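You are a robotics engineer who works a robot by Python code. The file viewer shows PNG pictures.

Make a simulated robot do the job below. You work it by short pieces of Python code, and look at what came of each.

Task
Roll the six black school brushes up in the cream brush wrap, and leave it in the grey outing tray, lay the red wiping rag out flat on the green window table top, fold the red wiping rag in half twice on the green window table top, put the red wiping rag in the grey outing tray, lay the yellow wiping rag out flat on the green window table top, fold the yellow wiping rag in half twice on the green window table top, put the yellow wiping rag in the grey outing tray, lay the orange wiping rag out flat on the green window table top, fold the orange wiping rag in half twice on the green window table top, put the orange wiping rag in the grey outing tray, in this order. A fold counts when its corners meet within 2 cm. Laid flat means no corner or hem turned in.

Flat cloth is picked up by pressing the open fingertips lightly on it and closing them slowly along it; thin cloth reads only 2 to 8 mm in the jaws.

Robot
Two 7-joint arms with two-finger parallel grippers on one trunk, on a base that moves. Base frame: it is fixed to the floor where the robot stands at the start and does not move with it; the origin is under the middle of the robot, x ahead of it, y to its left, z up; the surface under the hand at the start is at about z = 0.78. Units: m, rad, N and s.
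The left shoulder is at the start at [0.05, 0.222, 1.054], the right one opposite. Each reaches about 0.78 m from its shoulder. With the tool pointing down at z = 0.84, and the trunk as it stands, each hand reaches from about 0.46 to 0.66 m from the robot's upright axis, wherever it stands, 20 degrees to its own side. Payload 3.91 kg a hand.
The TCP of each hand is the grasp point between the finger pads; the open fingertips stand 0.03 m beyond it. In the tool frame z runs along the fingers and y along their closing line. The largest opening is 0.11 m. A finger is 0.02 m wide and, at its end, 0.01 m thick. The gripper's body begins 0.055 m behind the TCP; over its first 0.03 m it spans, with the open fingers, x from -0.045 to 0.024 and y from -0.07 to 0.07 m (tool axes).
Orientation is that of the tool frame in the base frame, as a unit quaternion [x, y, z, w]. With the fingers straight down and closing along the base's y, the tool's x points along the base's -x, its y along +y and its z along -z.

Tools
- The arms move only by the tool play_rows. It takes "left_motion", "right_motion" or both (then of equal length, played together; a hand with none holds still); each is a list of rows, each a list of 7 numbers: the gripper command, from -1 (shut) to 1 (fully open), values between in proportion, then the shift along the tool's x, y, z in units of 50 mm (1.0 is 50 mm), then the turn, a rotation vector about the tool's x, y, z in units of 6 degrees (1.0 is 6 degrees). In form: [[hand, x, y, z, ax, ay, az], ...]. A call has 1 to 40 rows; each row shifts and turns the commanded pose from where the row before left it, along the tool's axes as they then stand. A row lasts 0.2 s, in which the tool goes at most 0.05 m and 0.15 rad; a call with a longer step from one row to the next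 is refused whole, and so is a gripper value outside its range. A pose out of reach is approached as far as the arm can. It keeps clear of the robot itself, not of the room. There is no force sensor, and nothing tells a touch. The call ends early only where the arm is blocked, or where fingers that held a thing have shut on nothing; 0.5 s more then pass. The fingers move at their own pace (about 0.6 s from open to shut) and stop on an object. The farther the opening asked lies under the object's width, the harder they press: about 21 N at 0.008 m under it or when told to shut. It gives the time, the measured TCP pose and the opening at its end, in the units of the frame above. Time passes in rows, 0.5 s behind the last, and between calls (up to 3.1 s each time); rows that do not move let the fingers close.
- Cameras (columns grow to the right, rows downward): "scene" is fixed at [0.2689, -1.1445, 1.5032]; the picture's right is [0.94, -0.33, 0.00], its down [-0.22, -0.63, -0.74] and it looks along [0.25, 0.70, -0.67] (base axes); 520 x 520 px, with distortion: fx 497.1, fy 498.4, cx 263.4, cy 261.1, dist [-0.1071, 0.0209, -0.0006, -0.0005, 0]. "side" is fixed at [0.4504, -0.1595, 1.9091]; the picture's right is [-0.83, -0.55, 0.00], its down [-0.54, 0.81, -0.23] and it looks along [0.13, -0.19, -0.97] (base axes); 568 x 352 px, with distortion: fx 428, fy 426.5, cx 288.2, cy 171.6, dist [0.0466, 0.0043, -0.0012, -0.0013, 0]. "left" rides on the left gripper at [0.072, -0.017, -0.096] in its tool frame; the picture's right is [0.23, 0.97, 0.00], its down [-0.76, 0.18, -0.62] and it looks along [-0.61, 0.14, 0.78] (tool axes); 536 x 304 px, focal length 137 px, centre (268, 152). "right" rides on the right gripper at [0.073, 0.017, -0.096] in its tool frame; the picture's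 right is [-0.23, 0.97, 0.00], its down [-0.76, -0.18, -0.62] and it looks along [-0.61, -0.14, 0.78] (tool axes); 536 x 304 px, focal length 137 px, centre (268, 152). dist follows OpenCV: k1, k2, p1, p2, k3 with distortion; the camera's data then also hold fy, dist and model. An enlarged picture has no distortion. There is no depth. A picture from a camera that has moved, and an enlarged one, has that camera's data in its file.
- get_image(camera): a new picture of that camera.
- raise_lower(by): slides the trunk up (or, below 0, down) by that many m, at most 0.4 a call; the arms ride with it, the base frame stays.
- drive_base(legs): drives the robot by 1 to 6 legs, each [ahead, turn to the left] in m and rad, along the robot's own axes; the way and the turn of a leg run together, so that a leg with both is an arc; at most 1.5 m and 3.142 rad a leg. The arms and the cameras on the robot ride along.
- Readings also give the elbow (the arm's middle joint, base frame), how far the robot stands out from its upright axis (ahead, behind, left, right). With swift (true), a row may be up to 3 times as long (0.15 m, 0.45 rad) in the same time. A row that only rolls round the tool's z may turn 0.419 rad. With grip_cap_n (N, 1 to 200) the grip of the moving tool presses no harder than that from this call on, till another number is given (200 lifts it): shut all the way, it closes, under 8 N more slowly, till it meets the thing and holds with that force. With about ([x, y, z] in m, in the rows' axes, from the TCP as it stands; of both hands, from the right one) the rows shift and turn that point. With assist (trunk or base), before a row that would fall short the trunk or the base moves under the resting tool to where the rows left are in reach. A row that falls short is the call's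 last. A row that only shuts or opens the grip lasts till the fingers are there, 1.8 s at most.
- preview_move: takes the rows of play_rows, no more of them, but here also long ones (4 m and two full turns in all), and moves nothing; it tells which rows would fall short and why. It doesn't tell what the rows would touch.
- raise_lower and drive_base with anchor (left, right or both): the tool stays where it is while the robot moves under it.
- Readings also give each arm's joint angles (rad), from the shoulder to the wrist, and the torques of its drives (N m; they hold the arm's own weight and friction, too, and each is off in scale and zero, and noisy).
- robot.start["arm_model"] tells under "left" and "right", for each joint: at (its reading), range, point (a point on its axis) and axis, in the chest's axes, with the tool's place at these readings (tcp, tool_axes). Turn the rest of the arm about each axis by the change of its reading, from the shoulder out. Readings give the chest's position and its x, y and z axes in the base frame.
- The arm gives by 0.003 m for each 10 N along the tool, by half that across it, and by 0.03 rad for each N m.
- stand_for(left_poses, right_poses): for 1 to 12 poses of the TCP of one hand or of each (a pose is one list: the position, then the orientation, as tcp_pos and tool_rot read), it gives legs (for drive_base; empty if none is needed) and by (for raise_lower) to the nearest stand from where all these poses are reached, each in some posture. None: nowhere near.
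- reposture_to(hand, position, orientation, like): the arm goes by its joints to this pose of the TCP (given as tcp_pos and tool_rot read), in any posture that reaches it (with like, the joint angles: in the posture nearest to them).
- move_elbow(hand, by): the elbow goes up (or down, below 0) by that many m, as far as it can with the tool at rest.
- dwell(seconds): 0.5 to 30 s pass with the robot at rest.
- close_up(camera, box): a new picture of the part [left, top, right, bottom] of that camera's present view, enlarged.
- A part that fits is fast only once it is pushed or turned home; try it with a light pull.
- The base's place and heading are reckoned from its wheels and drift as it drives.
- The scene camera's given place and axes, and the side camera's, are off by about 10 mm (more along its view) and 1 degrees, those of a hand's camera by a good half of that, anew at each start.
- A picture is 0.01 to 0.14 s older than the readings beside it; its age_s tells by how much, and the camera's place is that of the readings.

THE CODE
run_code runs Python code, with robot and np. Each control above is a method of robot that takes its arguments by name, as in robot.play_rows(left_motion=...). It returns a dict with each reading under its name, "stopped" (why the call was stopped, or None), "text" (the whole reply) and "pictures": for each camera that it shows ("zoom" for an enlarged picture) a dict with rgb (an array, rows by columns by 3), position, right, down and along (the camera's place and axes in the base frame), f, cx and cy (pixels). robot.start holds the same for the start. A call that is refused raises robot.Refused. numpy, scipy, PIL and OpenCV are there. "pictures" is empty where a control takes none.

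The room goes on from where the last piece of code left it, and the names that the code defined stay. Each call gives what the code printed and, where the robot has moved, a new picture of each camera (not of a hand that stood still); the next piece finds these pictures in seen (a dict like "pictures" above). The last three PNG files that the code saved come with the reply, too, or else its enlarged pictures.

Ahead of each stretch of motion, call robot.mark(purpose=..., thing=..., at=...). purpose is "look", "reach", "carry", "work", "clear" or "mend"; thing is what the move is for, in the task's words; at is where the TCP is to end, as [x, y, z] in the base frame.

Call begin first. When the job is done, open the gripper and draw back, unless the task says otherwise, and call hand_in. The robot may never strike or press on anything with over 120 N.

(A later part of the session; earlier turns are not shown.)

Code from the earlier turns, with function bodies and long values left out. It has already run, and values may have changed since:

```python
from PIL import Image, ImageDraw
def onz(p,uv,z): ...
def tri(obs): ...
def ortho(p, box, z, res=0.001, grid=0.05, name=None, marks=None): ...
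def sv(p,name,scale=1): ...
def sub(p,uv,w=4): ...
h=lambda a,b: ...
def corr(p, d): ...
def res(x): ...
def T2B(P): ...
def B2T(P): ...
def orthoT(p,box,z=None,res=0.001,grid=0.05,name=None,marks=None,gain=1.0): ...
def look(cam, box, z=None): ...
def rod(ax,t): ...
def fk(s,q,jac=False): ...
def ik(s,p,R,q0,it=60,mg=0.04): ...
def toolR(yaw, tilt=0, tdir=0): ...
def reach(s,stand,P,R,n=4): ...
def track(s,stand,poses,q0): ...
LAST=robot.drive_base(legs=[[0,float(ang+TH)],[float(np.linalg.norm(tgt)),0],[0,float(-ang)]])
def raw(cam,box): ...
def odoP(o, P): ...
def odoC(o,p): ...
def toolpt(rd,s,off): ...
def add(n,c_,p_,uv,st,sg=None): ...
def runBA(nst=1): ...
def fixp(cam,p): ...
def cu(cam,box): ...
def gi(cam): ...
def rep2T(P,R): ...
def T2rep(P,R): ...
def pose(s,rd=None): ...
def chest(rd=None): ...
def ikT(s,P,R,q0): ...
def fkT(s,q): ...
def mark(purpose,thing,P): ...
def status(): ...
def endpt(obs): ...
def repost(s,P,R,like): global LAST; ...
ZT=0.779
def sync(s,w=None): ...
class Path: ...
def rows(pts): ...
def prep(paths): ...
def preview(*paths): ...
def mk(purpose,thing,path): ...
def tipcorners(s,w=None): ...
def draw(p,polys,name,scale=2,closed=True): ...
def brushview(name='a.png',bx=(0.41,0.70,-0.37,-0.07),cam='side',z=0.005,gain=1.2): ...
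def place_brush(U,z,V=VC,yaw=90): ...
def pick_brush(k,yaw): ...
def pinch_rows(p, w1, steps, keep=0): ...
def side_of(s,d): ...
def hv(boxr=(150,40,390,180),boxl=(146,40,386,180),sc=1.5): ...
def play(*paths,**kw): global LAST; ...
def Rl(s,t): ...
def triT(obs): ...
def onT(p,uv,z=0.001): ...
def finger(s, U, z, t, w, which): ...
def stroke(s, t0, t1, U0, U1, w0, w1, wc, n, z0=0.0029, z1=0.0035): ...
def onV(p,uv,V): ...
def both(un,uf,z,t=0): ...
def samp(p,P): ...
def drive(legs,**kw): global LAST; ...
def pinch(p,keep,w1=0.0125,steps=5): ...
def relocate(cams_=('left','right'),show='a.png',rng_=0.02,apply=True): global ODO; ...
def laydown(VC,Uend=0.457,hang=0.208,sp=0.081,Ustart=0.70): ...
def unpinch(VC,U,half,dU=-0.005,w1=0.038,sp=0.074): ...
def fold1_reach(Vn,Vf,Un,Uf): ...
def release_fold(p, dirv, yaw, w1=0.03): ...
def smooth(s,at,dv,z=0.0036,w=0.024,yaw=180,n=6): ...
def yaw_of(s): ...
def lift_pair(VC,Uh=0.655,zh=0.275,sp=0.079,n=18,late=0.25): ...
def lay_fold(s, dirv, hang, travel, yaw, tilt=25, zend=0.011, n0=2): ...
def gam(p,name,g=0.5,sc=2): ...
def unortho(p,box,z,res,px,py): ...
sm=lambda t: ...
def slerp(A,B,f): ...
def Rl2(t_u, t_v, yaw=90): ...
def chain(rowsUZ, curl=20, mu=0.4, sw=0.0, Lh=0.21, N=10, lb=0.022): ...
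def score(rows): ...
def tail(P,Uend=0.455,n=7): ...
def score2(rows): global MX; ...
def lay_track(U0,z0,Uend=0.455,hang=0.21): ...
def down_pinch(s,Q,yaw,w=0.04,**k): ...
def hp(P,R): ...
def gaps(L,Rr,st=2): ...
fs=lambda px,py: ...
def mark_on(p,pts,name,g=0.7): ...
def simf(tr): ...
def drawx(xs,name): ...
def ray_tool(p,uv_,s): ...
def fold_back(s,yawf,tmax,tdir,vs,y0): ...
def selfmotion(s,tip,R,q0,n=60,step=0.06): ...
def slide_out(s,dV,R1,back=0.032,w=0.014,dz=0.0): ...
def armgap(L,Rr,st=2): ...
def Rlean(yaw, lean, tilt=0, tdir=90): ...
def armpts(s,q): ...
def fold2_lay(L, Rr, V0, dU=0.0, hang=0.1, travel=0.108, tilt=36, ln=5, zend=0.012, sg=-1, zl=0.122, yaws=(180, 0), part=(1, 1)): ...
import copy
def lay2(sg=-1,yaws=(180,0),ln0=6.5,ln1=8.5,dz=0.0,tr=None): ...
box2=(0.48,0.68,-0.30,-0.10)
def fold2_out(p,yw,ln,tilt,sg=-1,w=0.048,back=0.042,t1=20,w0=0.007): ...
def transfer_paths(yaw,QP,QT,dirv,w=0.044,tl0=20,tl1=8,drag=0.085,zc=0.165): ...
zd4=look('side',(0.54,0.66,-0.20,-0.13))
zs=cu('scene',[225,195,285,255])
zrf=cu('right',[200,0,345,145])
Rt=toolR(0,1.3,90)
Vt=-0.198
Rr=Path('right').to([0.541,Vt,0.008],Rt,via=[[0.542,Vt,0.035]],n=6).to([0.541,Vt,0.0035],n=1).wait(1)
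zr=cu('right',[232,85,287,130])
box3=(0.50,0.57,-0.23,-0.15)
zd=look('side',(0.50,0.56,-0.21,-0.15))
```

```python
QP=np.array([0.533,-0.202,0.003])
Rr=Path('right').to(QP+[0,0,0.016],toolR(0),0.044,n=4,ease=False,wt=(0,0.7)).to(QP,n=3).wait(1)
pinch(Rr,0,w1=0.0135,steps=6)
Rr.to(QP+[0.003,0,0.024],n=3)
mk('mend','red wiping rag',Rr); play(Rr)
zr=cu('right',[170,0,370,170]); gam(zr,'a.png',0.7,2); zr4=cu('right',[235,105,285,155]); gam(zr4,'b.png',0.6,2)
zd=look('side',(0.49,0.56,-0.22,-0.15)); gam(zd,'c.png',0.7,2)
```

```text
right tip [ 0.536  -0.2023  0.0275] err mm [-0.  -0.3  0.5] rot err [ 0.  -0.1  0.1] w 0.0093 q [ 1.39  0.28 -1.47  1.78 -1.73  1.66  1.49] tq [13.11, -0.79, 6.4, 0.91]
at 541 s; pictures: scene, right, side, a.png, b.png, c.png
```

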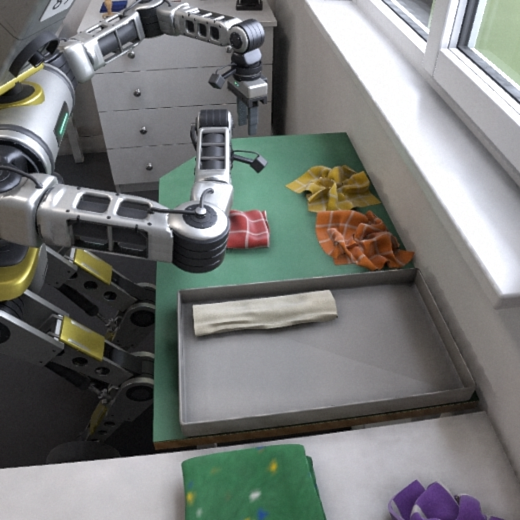

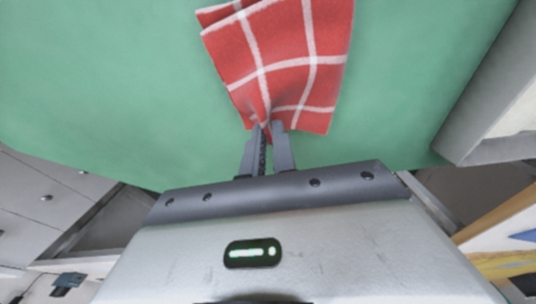

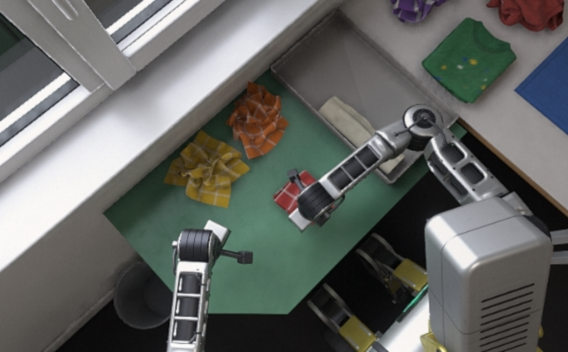

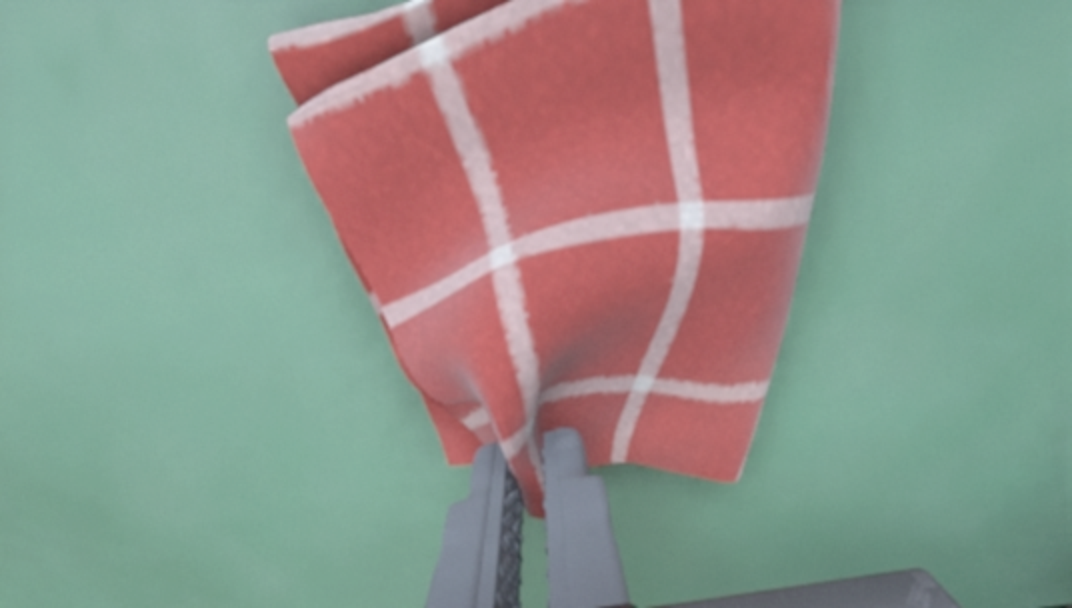

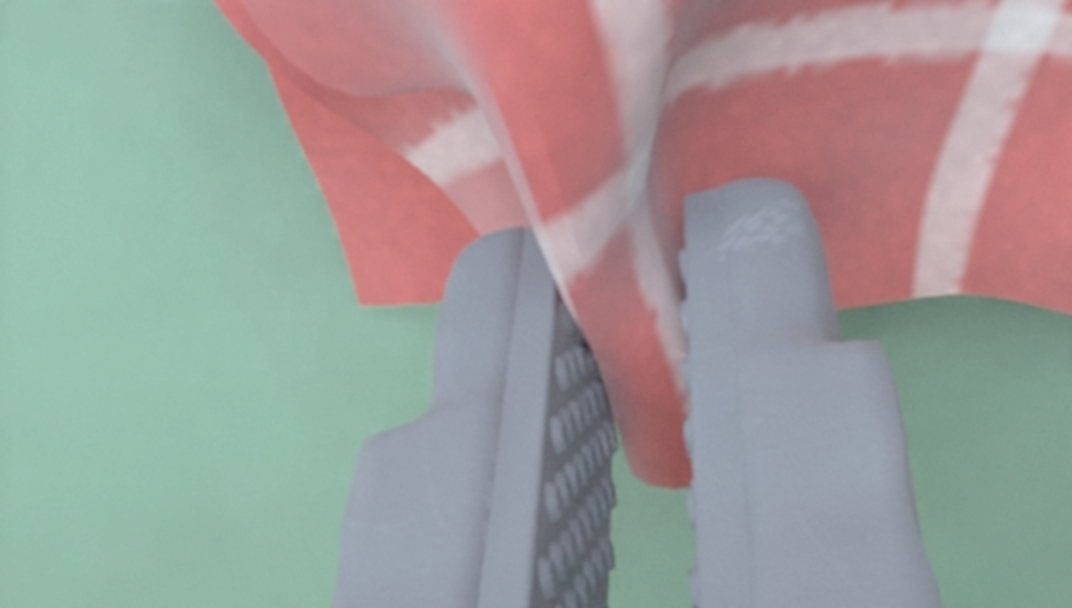

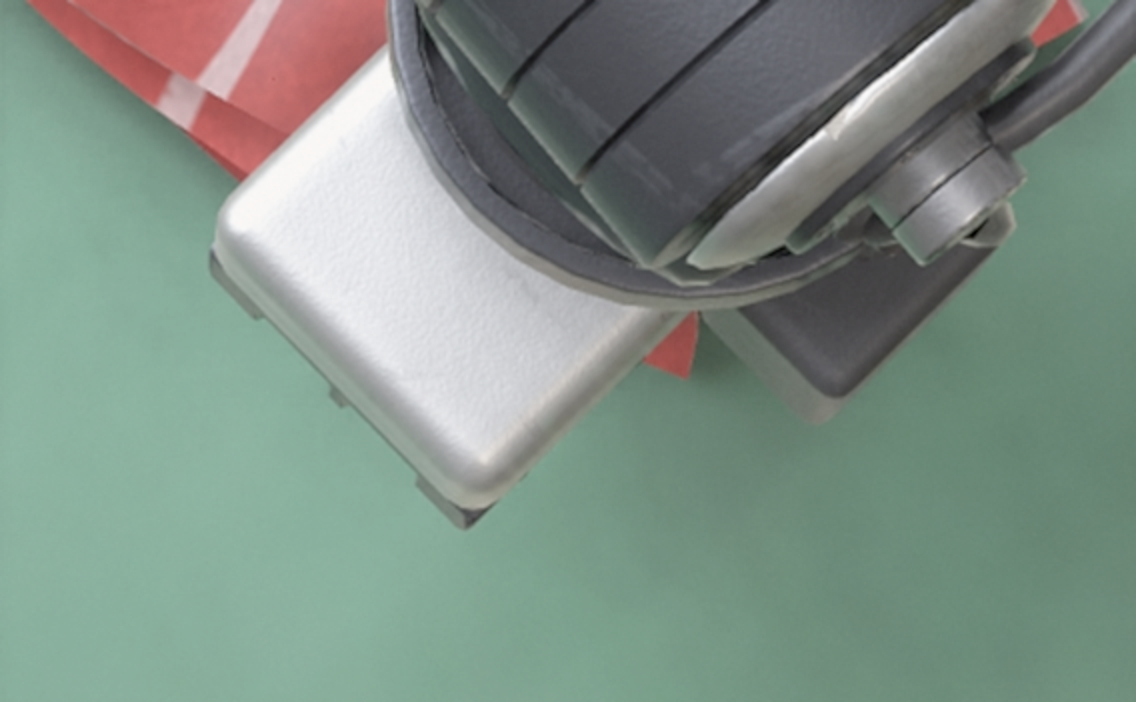

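```python
print('low corner',onT(zr4,h(360,304),0.002).round(4),onT(zr4,h(360,304),0.005).round(4))
print('c2',onT(zd,h(688,378),0.02).round(4))
zd4=look('side',(0.58,0.66,-0.20,-0.14)); gam(zd4,'a.png',0.7,2)
print('far-left top',onT(zr,h(290,122),0.015).round(4),'bottom',onT(zr,h(270,42),0.008).round(4))
print('near fold end',onT(zr,h(740,483),0.01).round(4))
```

```text
low corner [ 0.5285 -0.1685  0.002 ] [ 0.53   -0.1695  0.005 ]
c2 [ 0.5093 -0.1917  0.02  ]
far-left top [ 0.6261 -0.1658  0.015 ] bottom [ 0.6399 -0.1658  0.008 ]
near fold end [ 0.5033 -0.2696  0.01  ]
at 541 s; pictures: a.png
```

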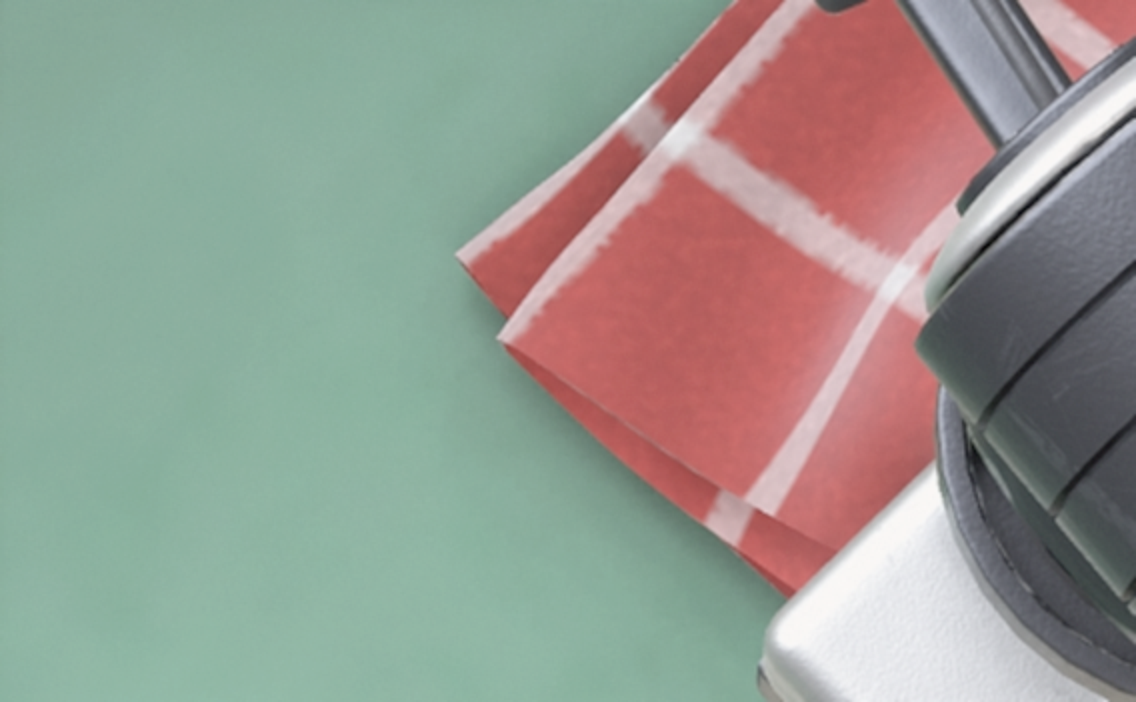

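```python
Rt=toolR(0,1.3,90); Vt=-0.202; Ut=0.545
Rr=Path('right').to([Ut,Vt,0.009],Rt,via=[[Ut+0.004,Vt,0.027]],n=4).to([Ut,Vt,0.0038],n=1).wait(1)
for k in range(1,8):
    f=k/7; w=0.0135+(0.049-0.0135)*f; Rr.add([Ut,Vt+0.002*f,0.0038],Rt,w)
Rr.wait(1).to([0.541,-0.215,0.06],toolR(0),0.076,via=[[Ut,Vt+0.002,0.04]],n=5,wt=(0.4,1))
mk('mend','red wiping rag',Rr); play(Rr)
zr=cu('right',[180,0,360,150]); orthoT(zr,box2,z=ZT+0.008,res=0.00025,grid=0.02,name='a.png')
zr=cu('right',[222,85,287,135]); orthoT(zr,box3,z=ZT+0.006,res=0.0001,grid=0.01,name='b.png',gain=1.4)
zd=look('side',(0.50,0.66,-0.22,-0.14)); gam(zd,'c.png',0.7,2)
```

```text
right tip [ 0.5416 -0.2161  0.0605] err mm [ 0.6 -1.1  0.5] rot err [0.1 0.1 0.1] w 0.0763 q [ 1.44  0.31 -1.42  1.79 -1.66  1.71  1.47] tq [13.21, -0.04, 6.55, 1.0]
at 550 s; pictures: scene, right, side, a.png, b.png, c.png
```

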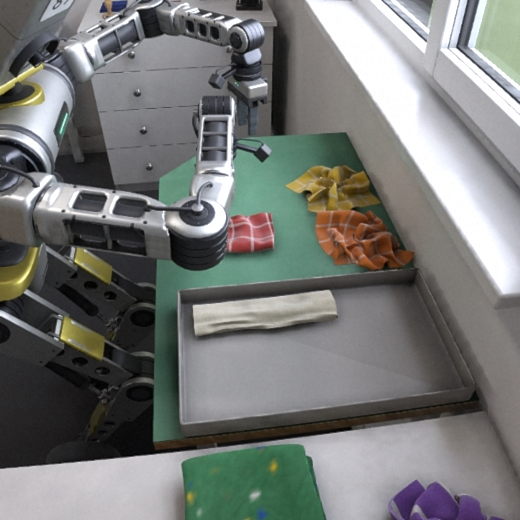

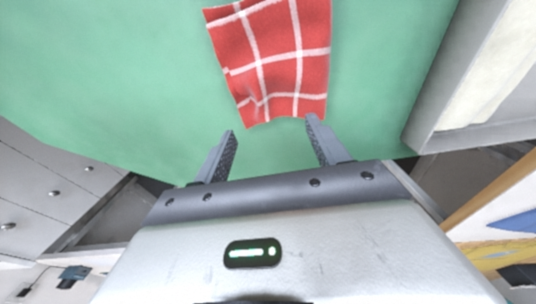

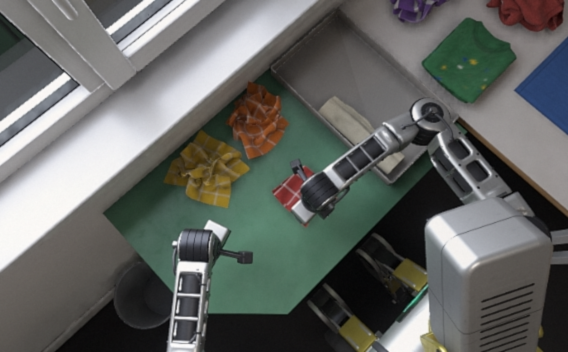

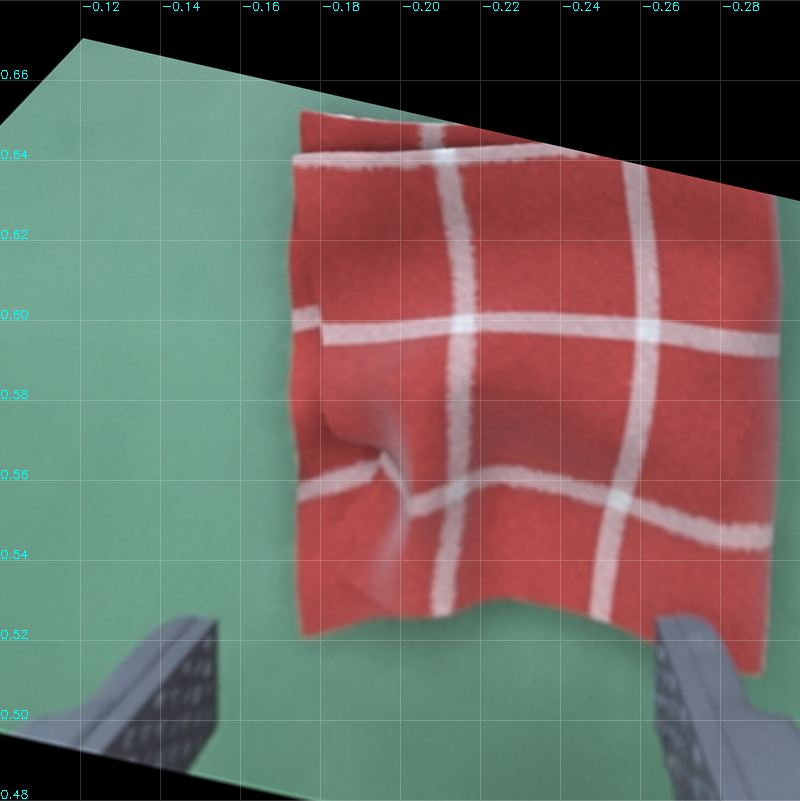

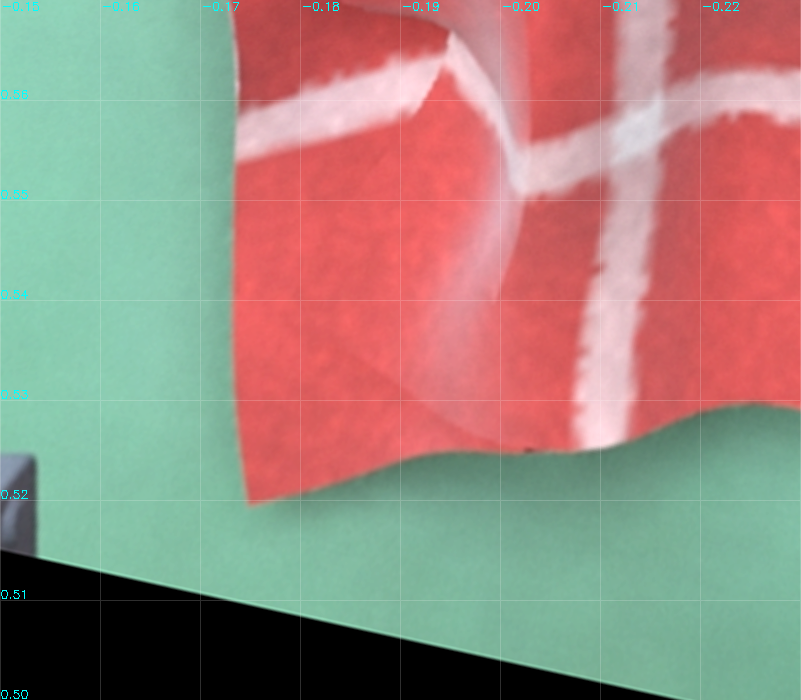

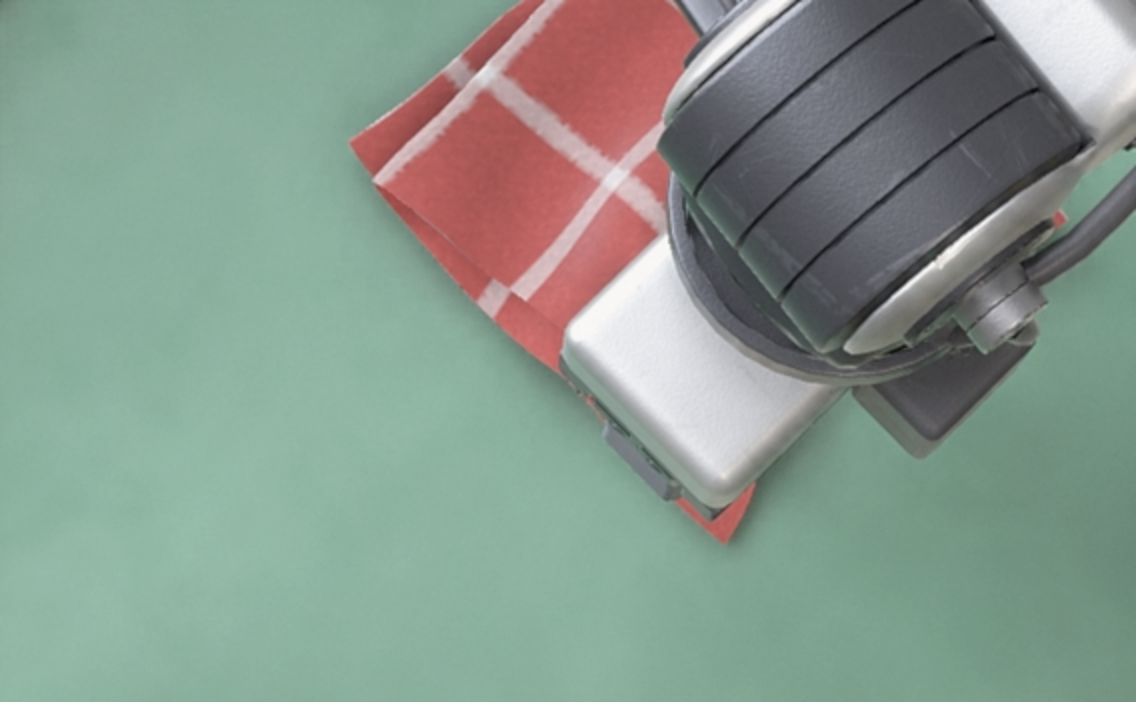

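```python
status()
zr=cu('right',[226,88,276,133]); 
im=np.asarray(zr['rgb']).astype(np.float32)
ims=np.mean([np.asarray(cu('right',[226,88,276,133])['rgb']).astype(np.float32) for _ in range(4)],0)
g=ims[...,0]; lo,hi=np.percentile(g[ims[...,0]>ims[...,1]*1.5],[2,98])
Image.fromarray(np.clip((g-lo)/(hi-lo)*255,0,255).astype(np.uint8)).resize((1072,608),Image.BICUBIC).save('a.png')
gam(zr,'b.png',0.7,2)
gam(cu('scene',[215,195,290,270]),'c.png',0.8,2)
```

```text
left tcp [0.62   0.0257 0.9198] tip [0.62   0.0257 0.8898] z [-0. -0. -1.] yaw -159.7 w 0.0418 q [ 1.8   0.83 -1.7   1.67  1.73 -1.59  1.18] tq [11.41, -1.04, 5.73, -0.93, -0.18, 0.01, -0.09] elb z 1.101
right tcp [ 0.5416 -0.2162  0.8695] tip [ 0.5416 -0.2161  0.8395] z [-0.  0. -1.] yaw 0.1 w 0.0763 q [ 1.44  0.31 -1.42  1.79 -1.66  1.71  1.47] tq [13.21, -0.04, 6.55, 1.0, -0.02, 0.07, 0.08] elb z 1.022
t 550.4 stopped None chest [ 0.1533 -0.206   1.0549]
at 550 s; pictures: a.png, b.png, c.png
```

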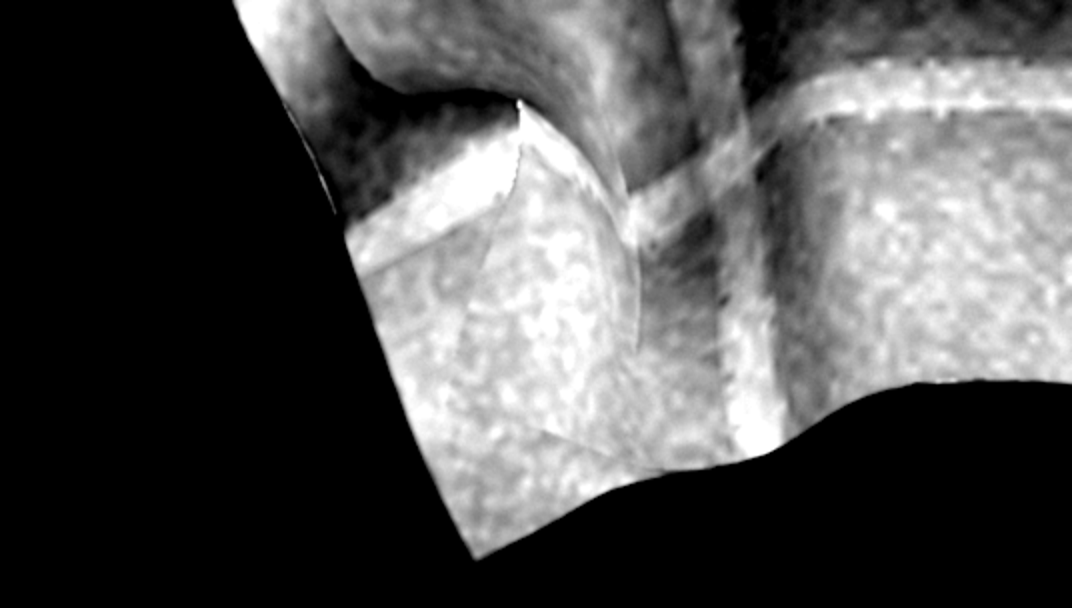

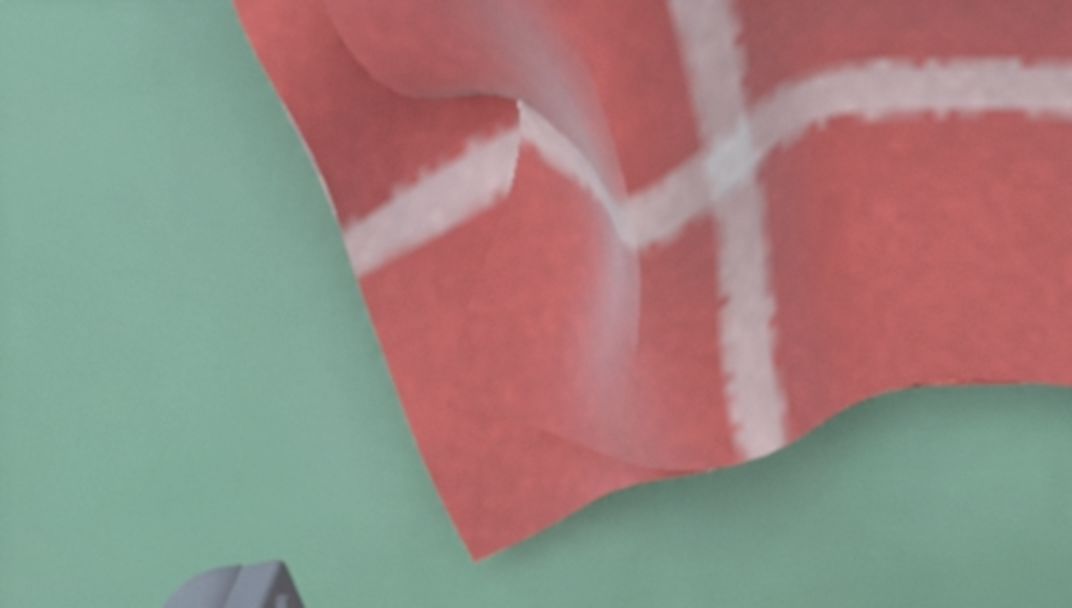

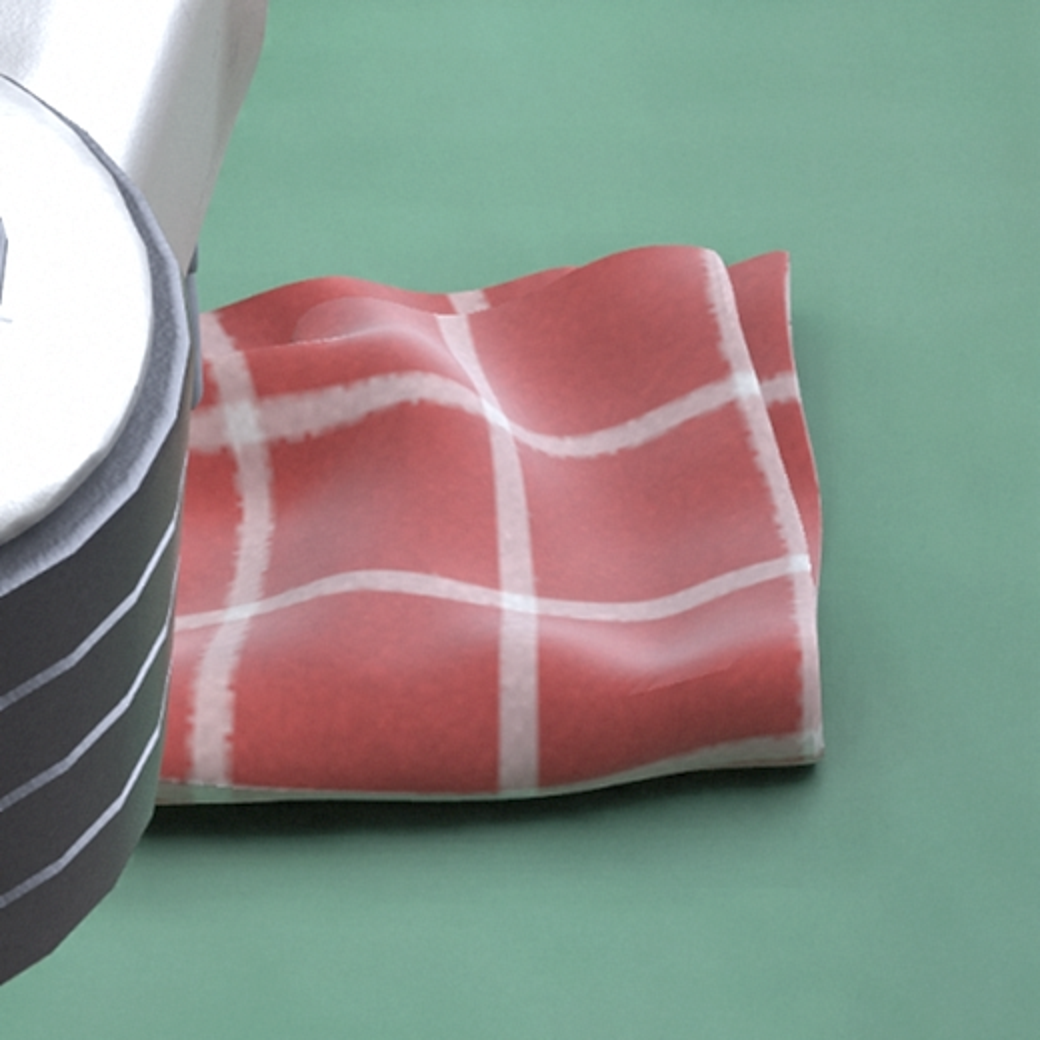

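```python
def sillgap(p,s='right',st=3):
    q=np.array(LAST[s+'_joint angles']); out=[]
    for i,(P,R,w) in enumerate(p.pts):
        q,ok=ikT(s,P-0.03*R[:,2]+[0,0,ZT],R,q)
        if i%st==0 or i==len(p.pts)-1:
            a=armpts(s,q)[0]; a=np.vstack([a,[P+R@[0.085,y,-0.165] for y in(-0.02,0.02)]+np.array([0,0,ZT])]); z=a[:,2]-ZT
            d=np.hypot(np.maximum(0.853-a[:,0],0),np.maximum(np.maximum(0.238-z,z-0.275),0))
            out.append((i,int(d.min()*1000),int((0.915-a[:,0].max())*1000))+(() if ok else('X',)))
    print('sill/wall',out,q.round(2))
QP=np.array([0.585,-0.234,0.003]); Rp=toolR(0,6,0)
Rr=Path('right').to(QP+[0,0,0.02],Rp,0.088,via=[QP+[-0.005,0,0.055]],n=5,ease=False,wt=(0,0.7)).to(QP,n=3).wait(1)
pinch(Rr,0,w1=0.018,steps=10).wait(1)
Rr.to(QP+[0,0,0.04],n=4)
QT=np.array([0.79,-0.565,0.006]); Rq=toolR(0,10,0)
R2=copy.deepcopy(Rr); R2.to(QT+[-0.02,0,0.05],Rq,via=[QP+[0,-0.05,0.13],[0.68,-0.54,0.14]],n=12).to(QT,via=[QT+[0,0,0.035]],n=5)
sillgap(R2); r=preview(R2)
if 'every row' in r['text']:
    mk('reach','red wiping rag',Rr); play(Rr)
    zr=cu('right',[170,0,370,170]); gam(zr,'a.png',0.7,2); gam(cu('scene',[205,175,305,275]),'b.png',0.7,2)
    zd=look('side',(0.50,0.67,-0.30,-0.17)); gam(zd,'c.png',0.7,2)
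```

```text
sill/wall [(0, 221, 281), (3, 199, 255), (6, 201, 250), (9, 206, 250), (12, 206, 250), (15, 206, 250), (18, 206, 250), (21, 206, 250), (24, 200, 250), (27, 193, 250), (30, 165, 227), (33, 110, 172), (36, 50, 106), (39, 24, 68), (42, 47, 54), (43, 55, 54)] [ 1.41  0.58 -1.37  0.67 -1.76  1.36  0.09]
43 rows: every row is in reach
right tip [ 0.585  -0.235   0.0444] err mm [ 0.  -1.   1.4] rot err [-0.1 -0.   0.2] w 0.0109 q [ 1.44  0.36 -1.45  1.75 -1.79  1.64  1.37] tq [13.34, -0.62, 6.2, 1.08]
at 558 s; pictures: scene, right, side, a.png, b.png, c.png
```

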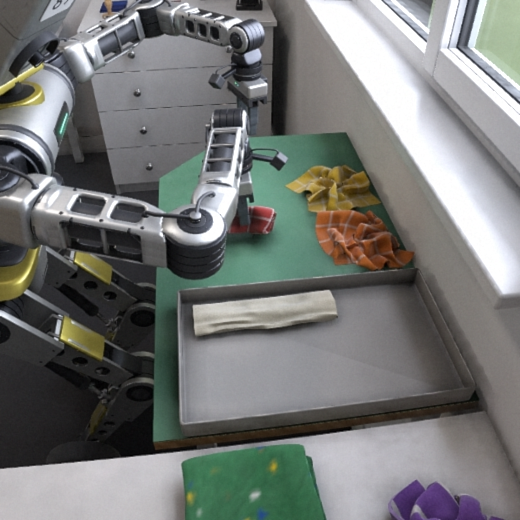

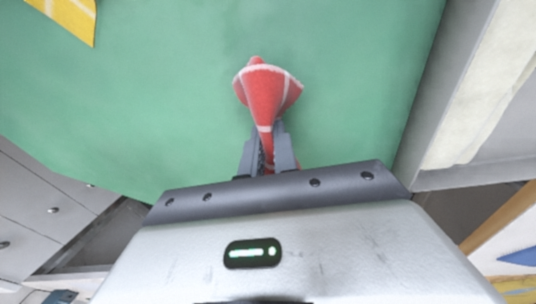

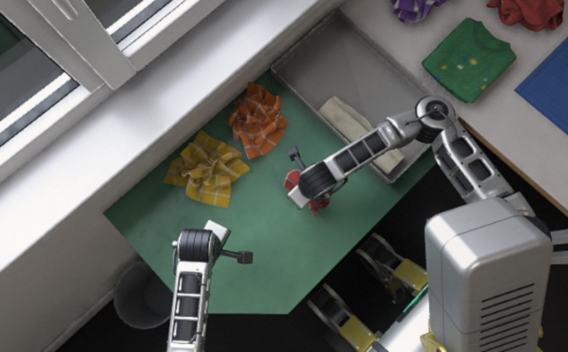

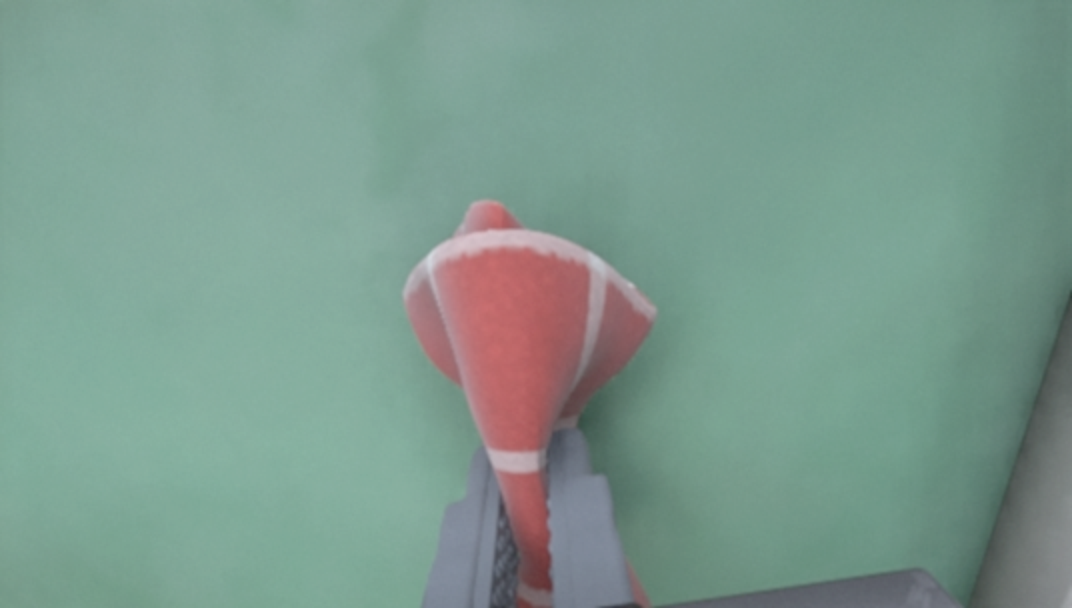

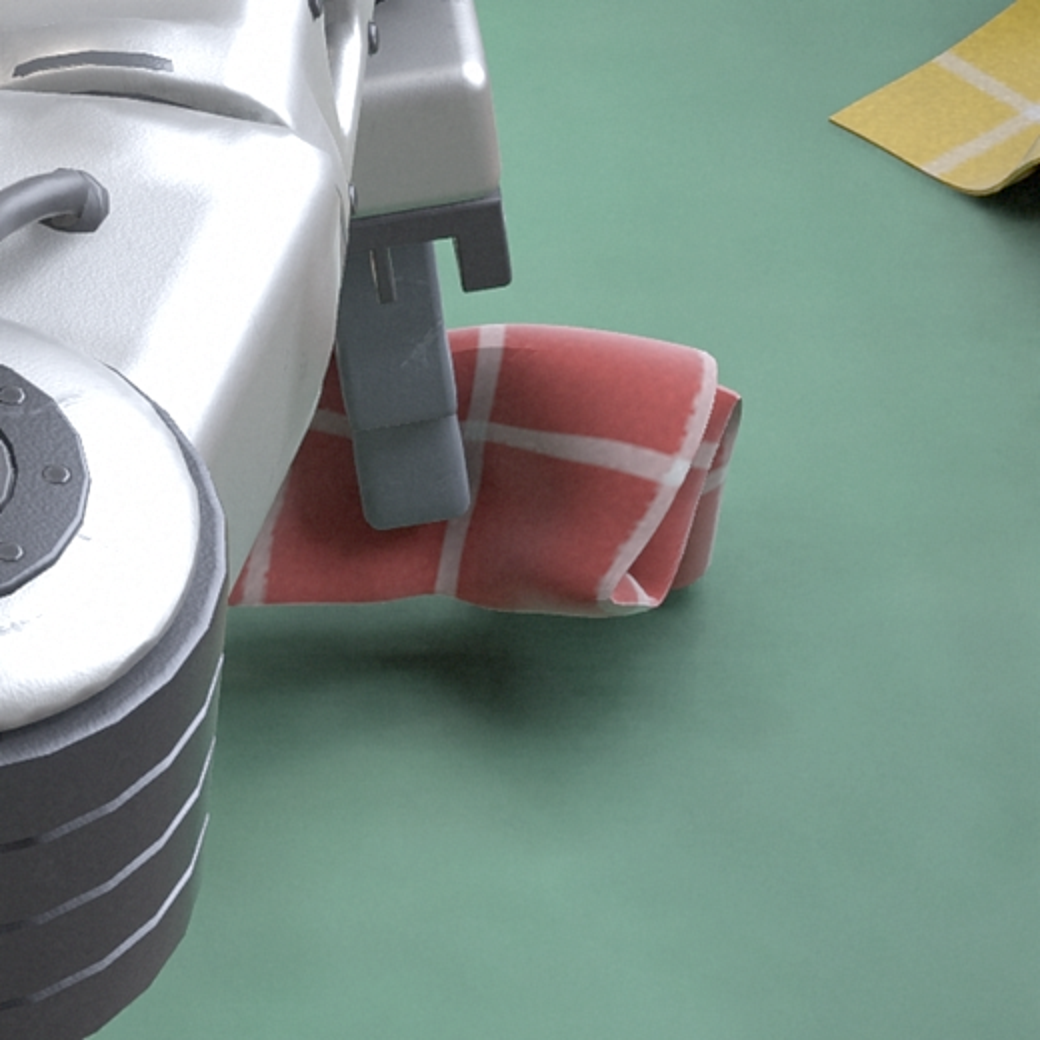

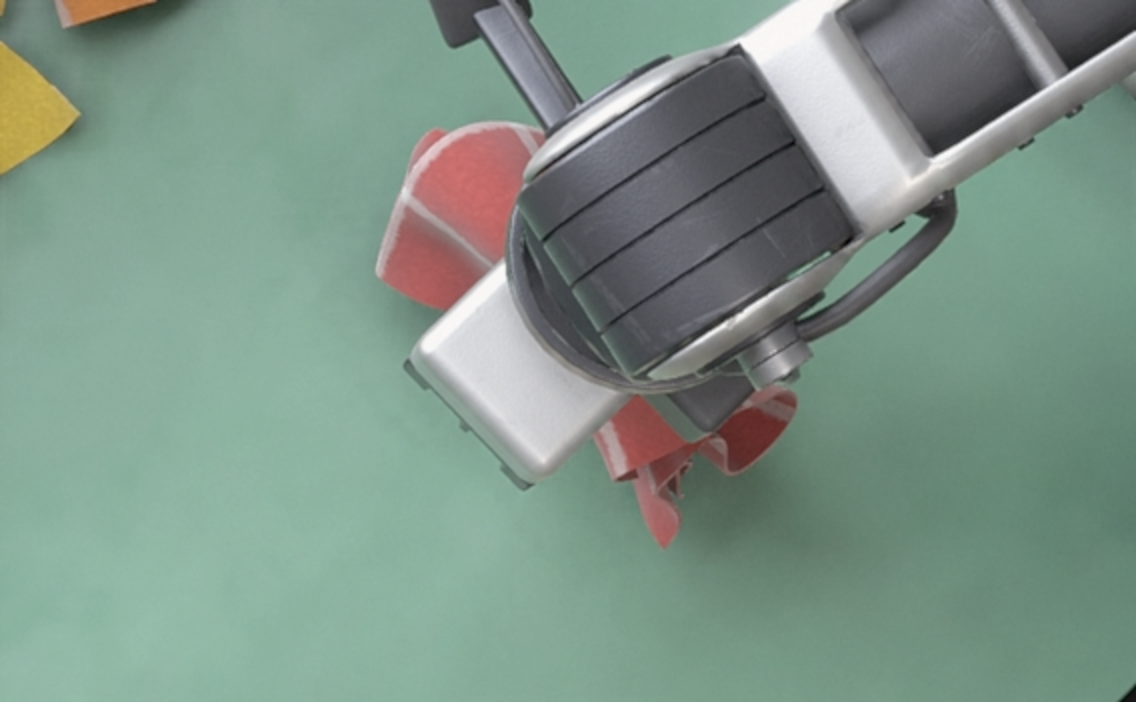

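```python
QT=np.array([0.79,-0.565,0.006]); Rq=toolR(0,10,0)
Rr=Path('right').to([0.725,-0.565,0.047],Rq,via=[[0.585,-0.27,0.125],[0.62,-0.56,0.15],[0.68,-0.567,0.075]],n=14)
print([tuple(p[0].round(3)) for p in Rr.pts[1::2]])
sillgap(Rr); r=preview(Rr)
if 'every row' in r['text']:
    mk('carry','red wiping rag',Rr); play(Rr)
    zr=cu('right',[200,30,340,170]); gam(zr,'a.png',0.7,2); zs=look('scene',(0.65,0.80,-0.60,-0.50),z=ZT+0.04); gam(zs,'b.png',0.7,2)
    zd=look('side',(0.64,0.82,-0.62,-0.51),z=ZT+0.04); gam(zd,'c.png',0.7,2)
```

```text
[(np.float64(0.585), np.float64(-0.243), np.float64(0.057)), (np.float64(0.59), np.float64(-0.284), np.float64(0.084)), (np.float64(0.6), np.float64(-0.347), np.float64(0.105)), (np.float64(0.616), np.float64(-0.423), np.float64(0.113)), (np.float64(0.641), np.float64(-0.496), np.float64(0.108)), (np.float64(0.675), np.float64(-0.548), np.float64(0.085)), (np.float64(0.711), np.float64(-0.565), np.float64(0.056))]
sill/wall [(0, 195, 250), (3, 187, 247), (6, 170, 232), (9, 138, 200), (12, 92, 148), (14, 69, 119)] [ 1.42  0.88 -1.36  1.23 -1.75  1.47  0.35]
14 rows: every row is in reach
right tip [ 0.7257 -0.566   0.0482] err mm [ 0.7 -1.   1.2] rot err [-0.1  0.2  0.2] w 0.0109 q [ 1.43  0.88 -1.37  1.22 -1.74  1.47  0.34] tq [13.59, 1.57, 6.02, 1.31]
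at 561 s; pictures: scene, right, side, a.png, b.png, c.png
```

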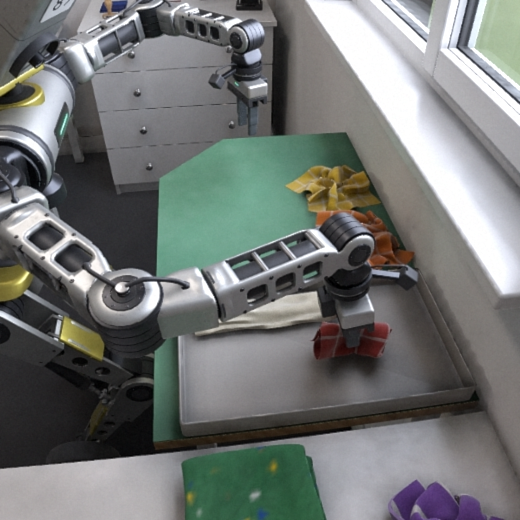

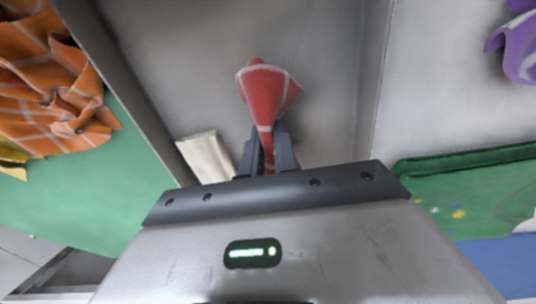

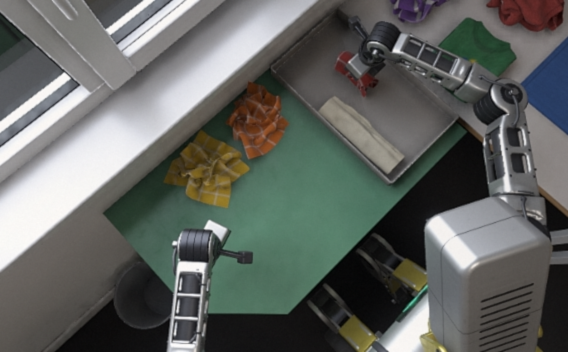

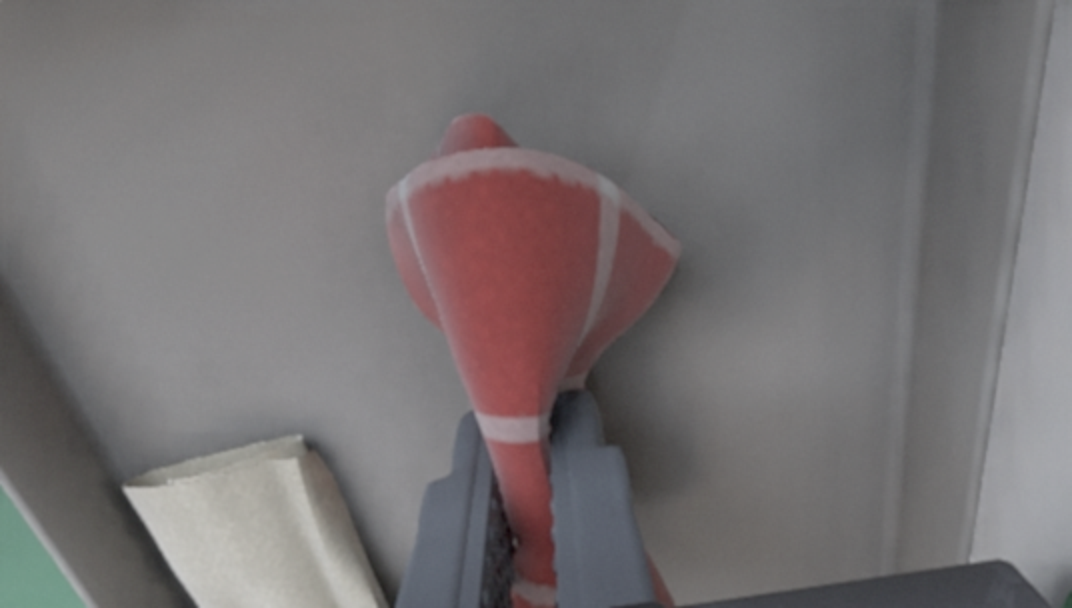

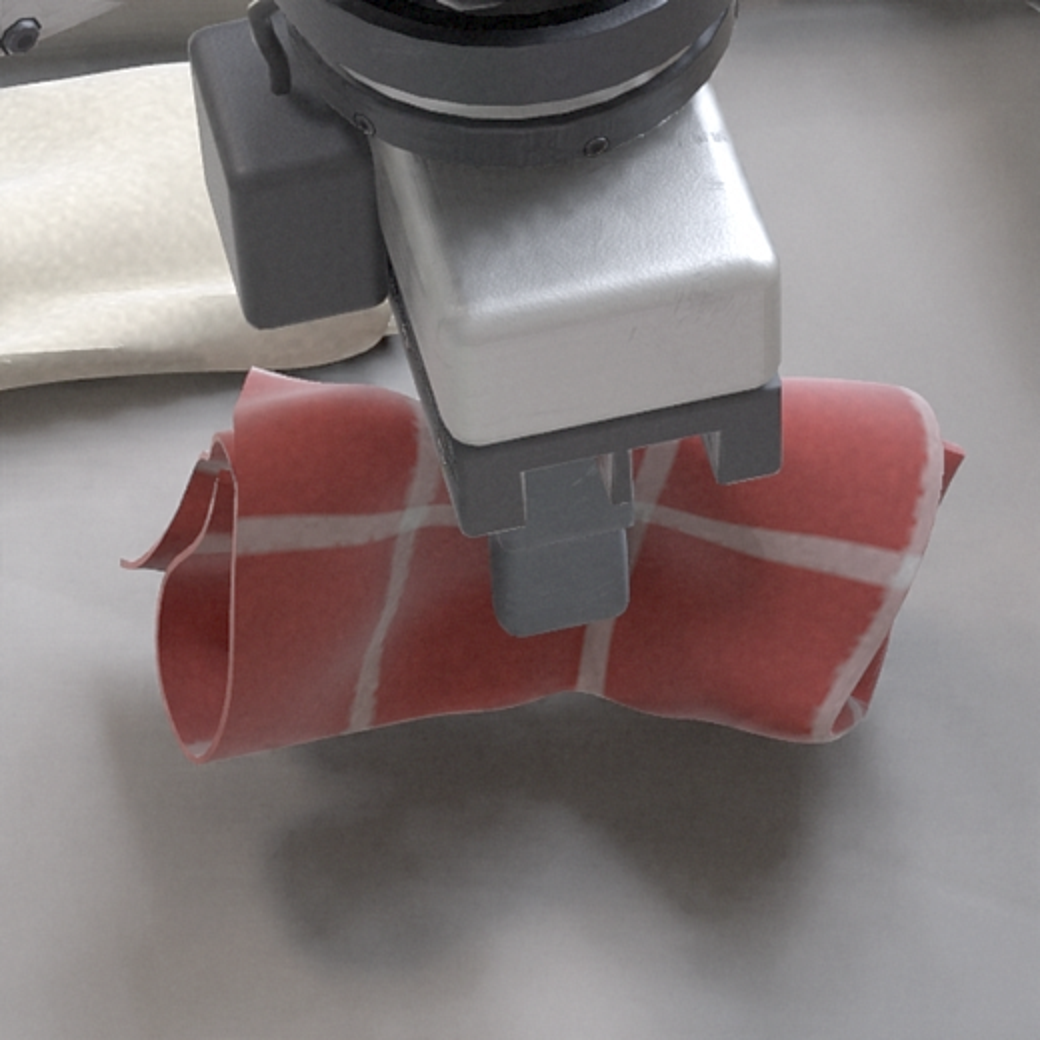

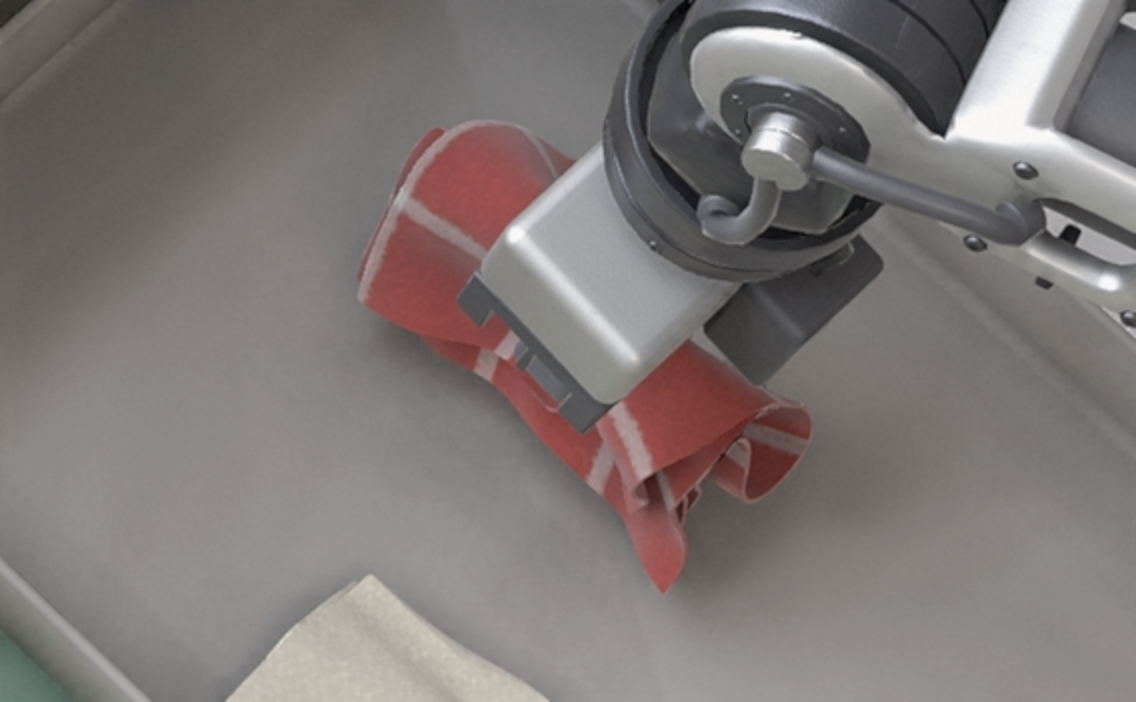

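```python
Rr=Path('right').to(QT+[0,0,0.002],Rq,via=[[0.74,-0.565,0.028],[0.775,-0.565,0.013]],n=8).to(QT+[0,0,0.0005],n=1).wait(1)
sillgap(Rr,st=2); r=preview(Rr)
if 'every row' in r['text']:
    mk('carry','red wiping rag',Rr); play(Rr)
    zr=cu('right',[180,30,360,170]); gam(zr,'a.png',0.7,2); zs=look('scene',(0.71,0.87,-0.62,-0.50),z=ZT+0.02); gam(zs,'b.png',0.7,2)
    zd=look('side',(0.70,0.88,-0.62,-0.51),z=ZT+0.02); gam(zd,'c.png',0.7,2)
```

```text
sill/wall [(0, 69, 119), (2, 65, 109), (4, 56, 89), (6, 52, 68), (8, 53, 54), (10, 54, 54)] [ 1.41  0.58 -1.38  0.67 -1.75  1.36  0.1 ]
10 rows: every row is in reach
right tip [ 0.7901 -0.5655  0.0116] err mm [ 0.1 -0.5  5.1] rot err [ 0.  -0.1  0.1] w 0.0109 q [ 1.42  0.58 -1.37  0.67 -1.75  1.37  0.09] tq [14.33, 0.28, 3.49, 1.16]
at 563 s; pictures: scene, right, side, a.png, b.png, c.png
```

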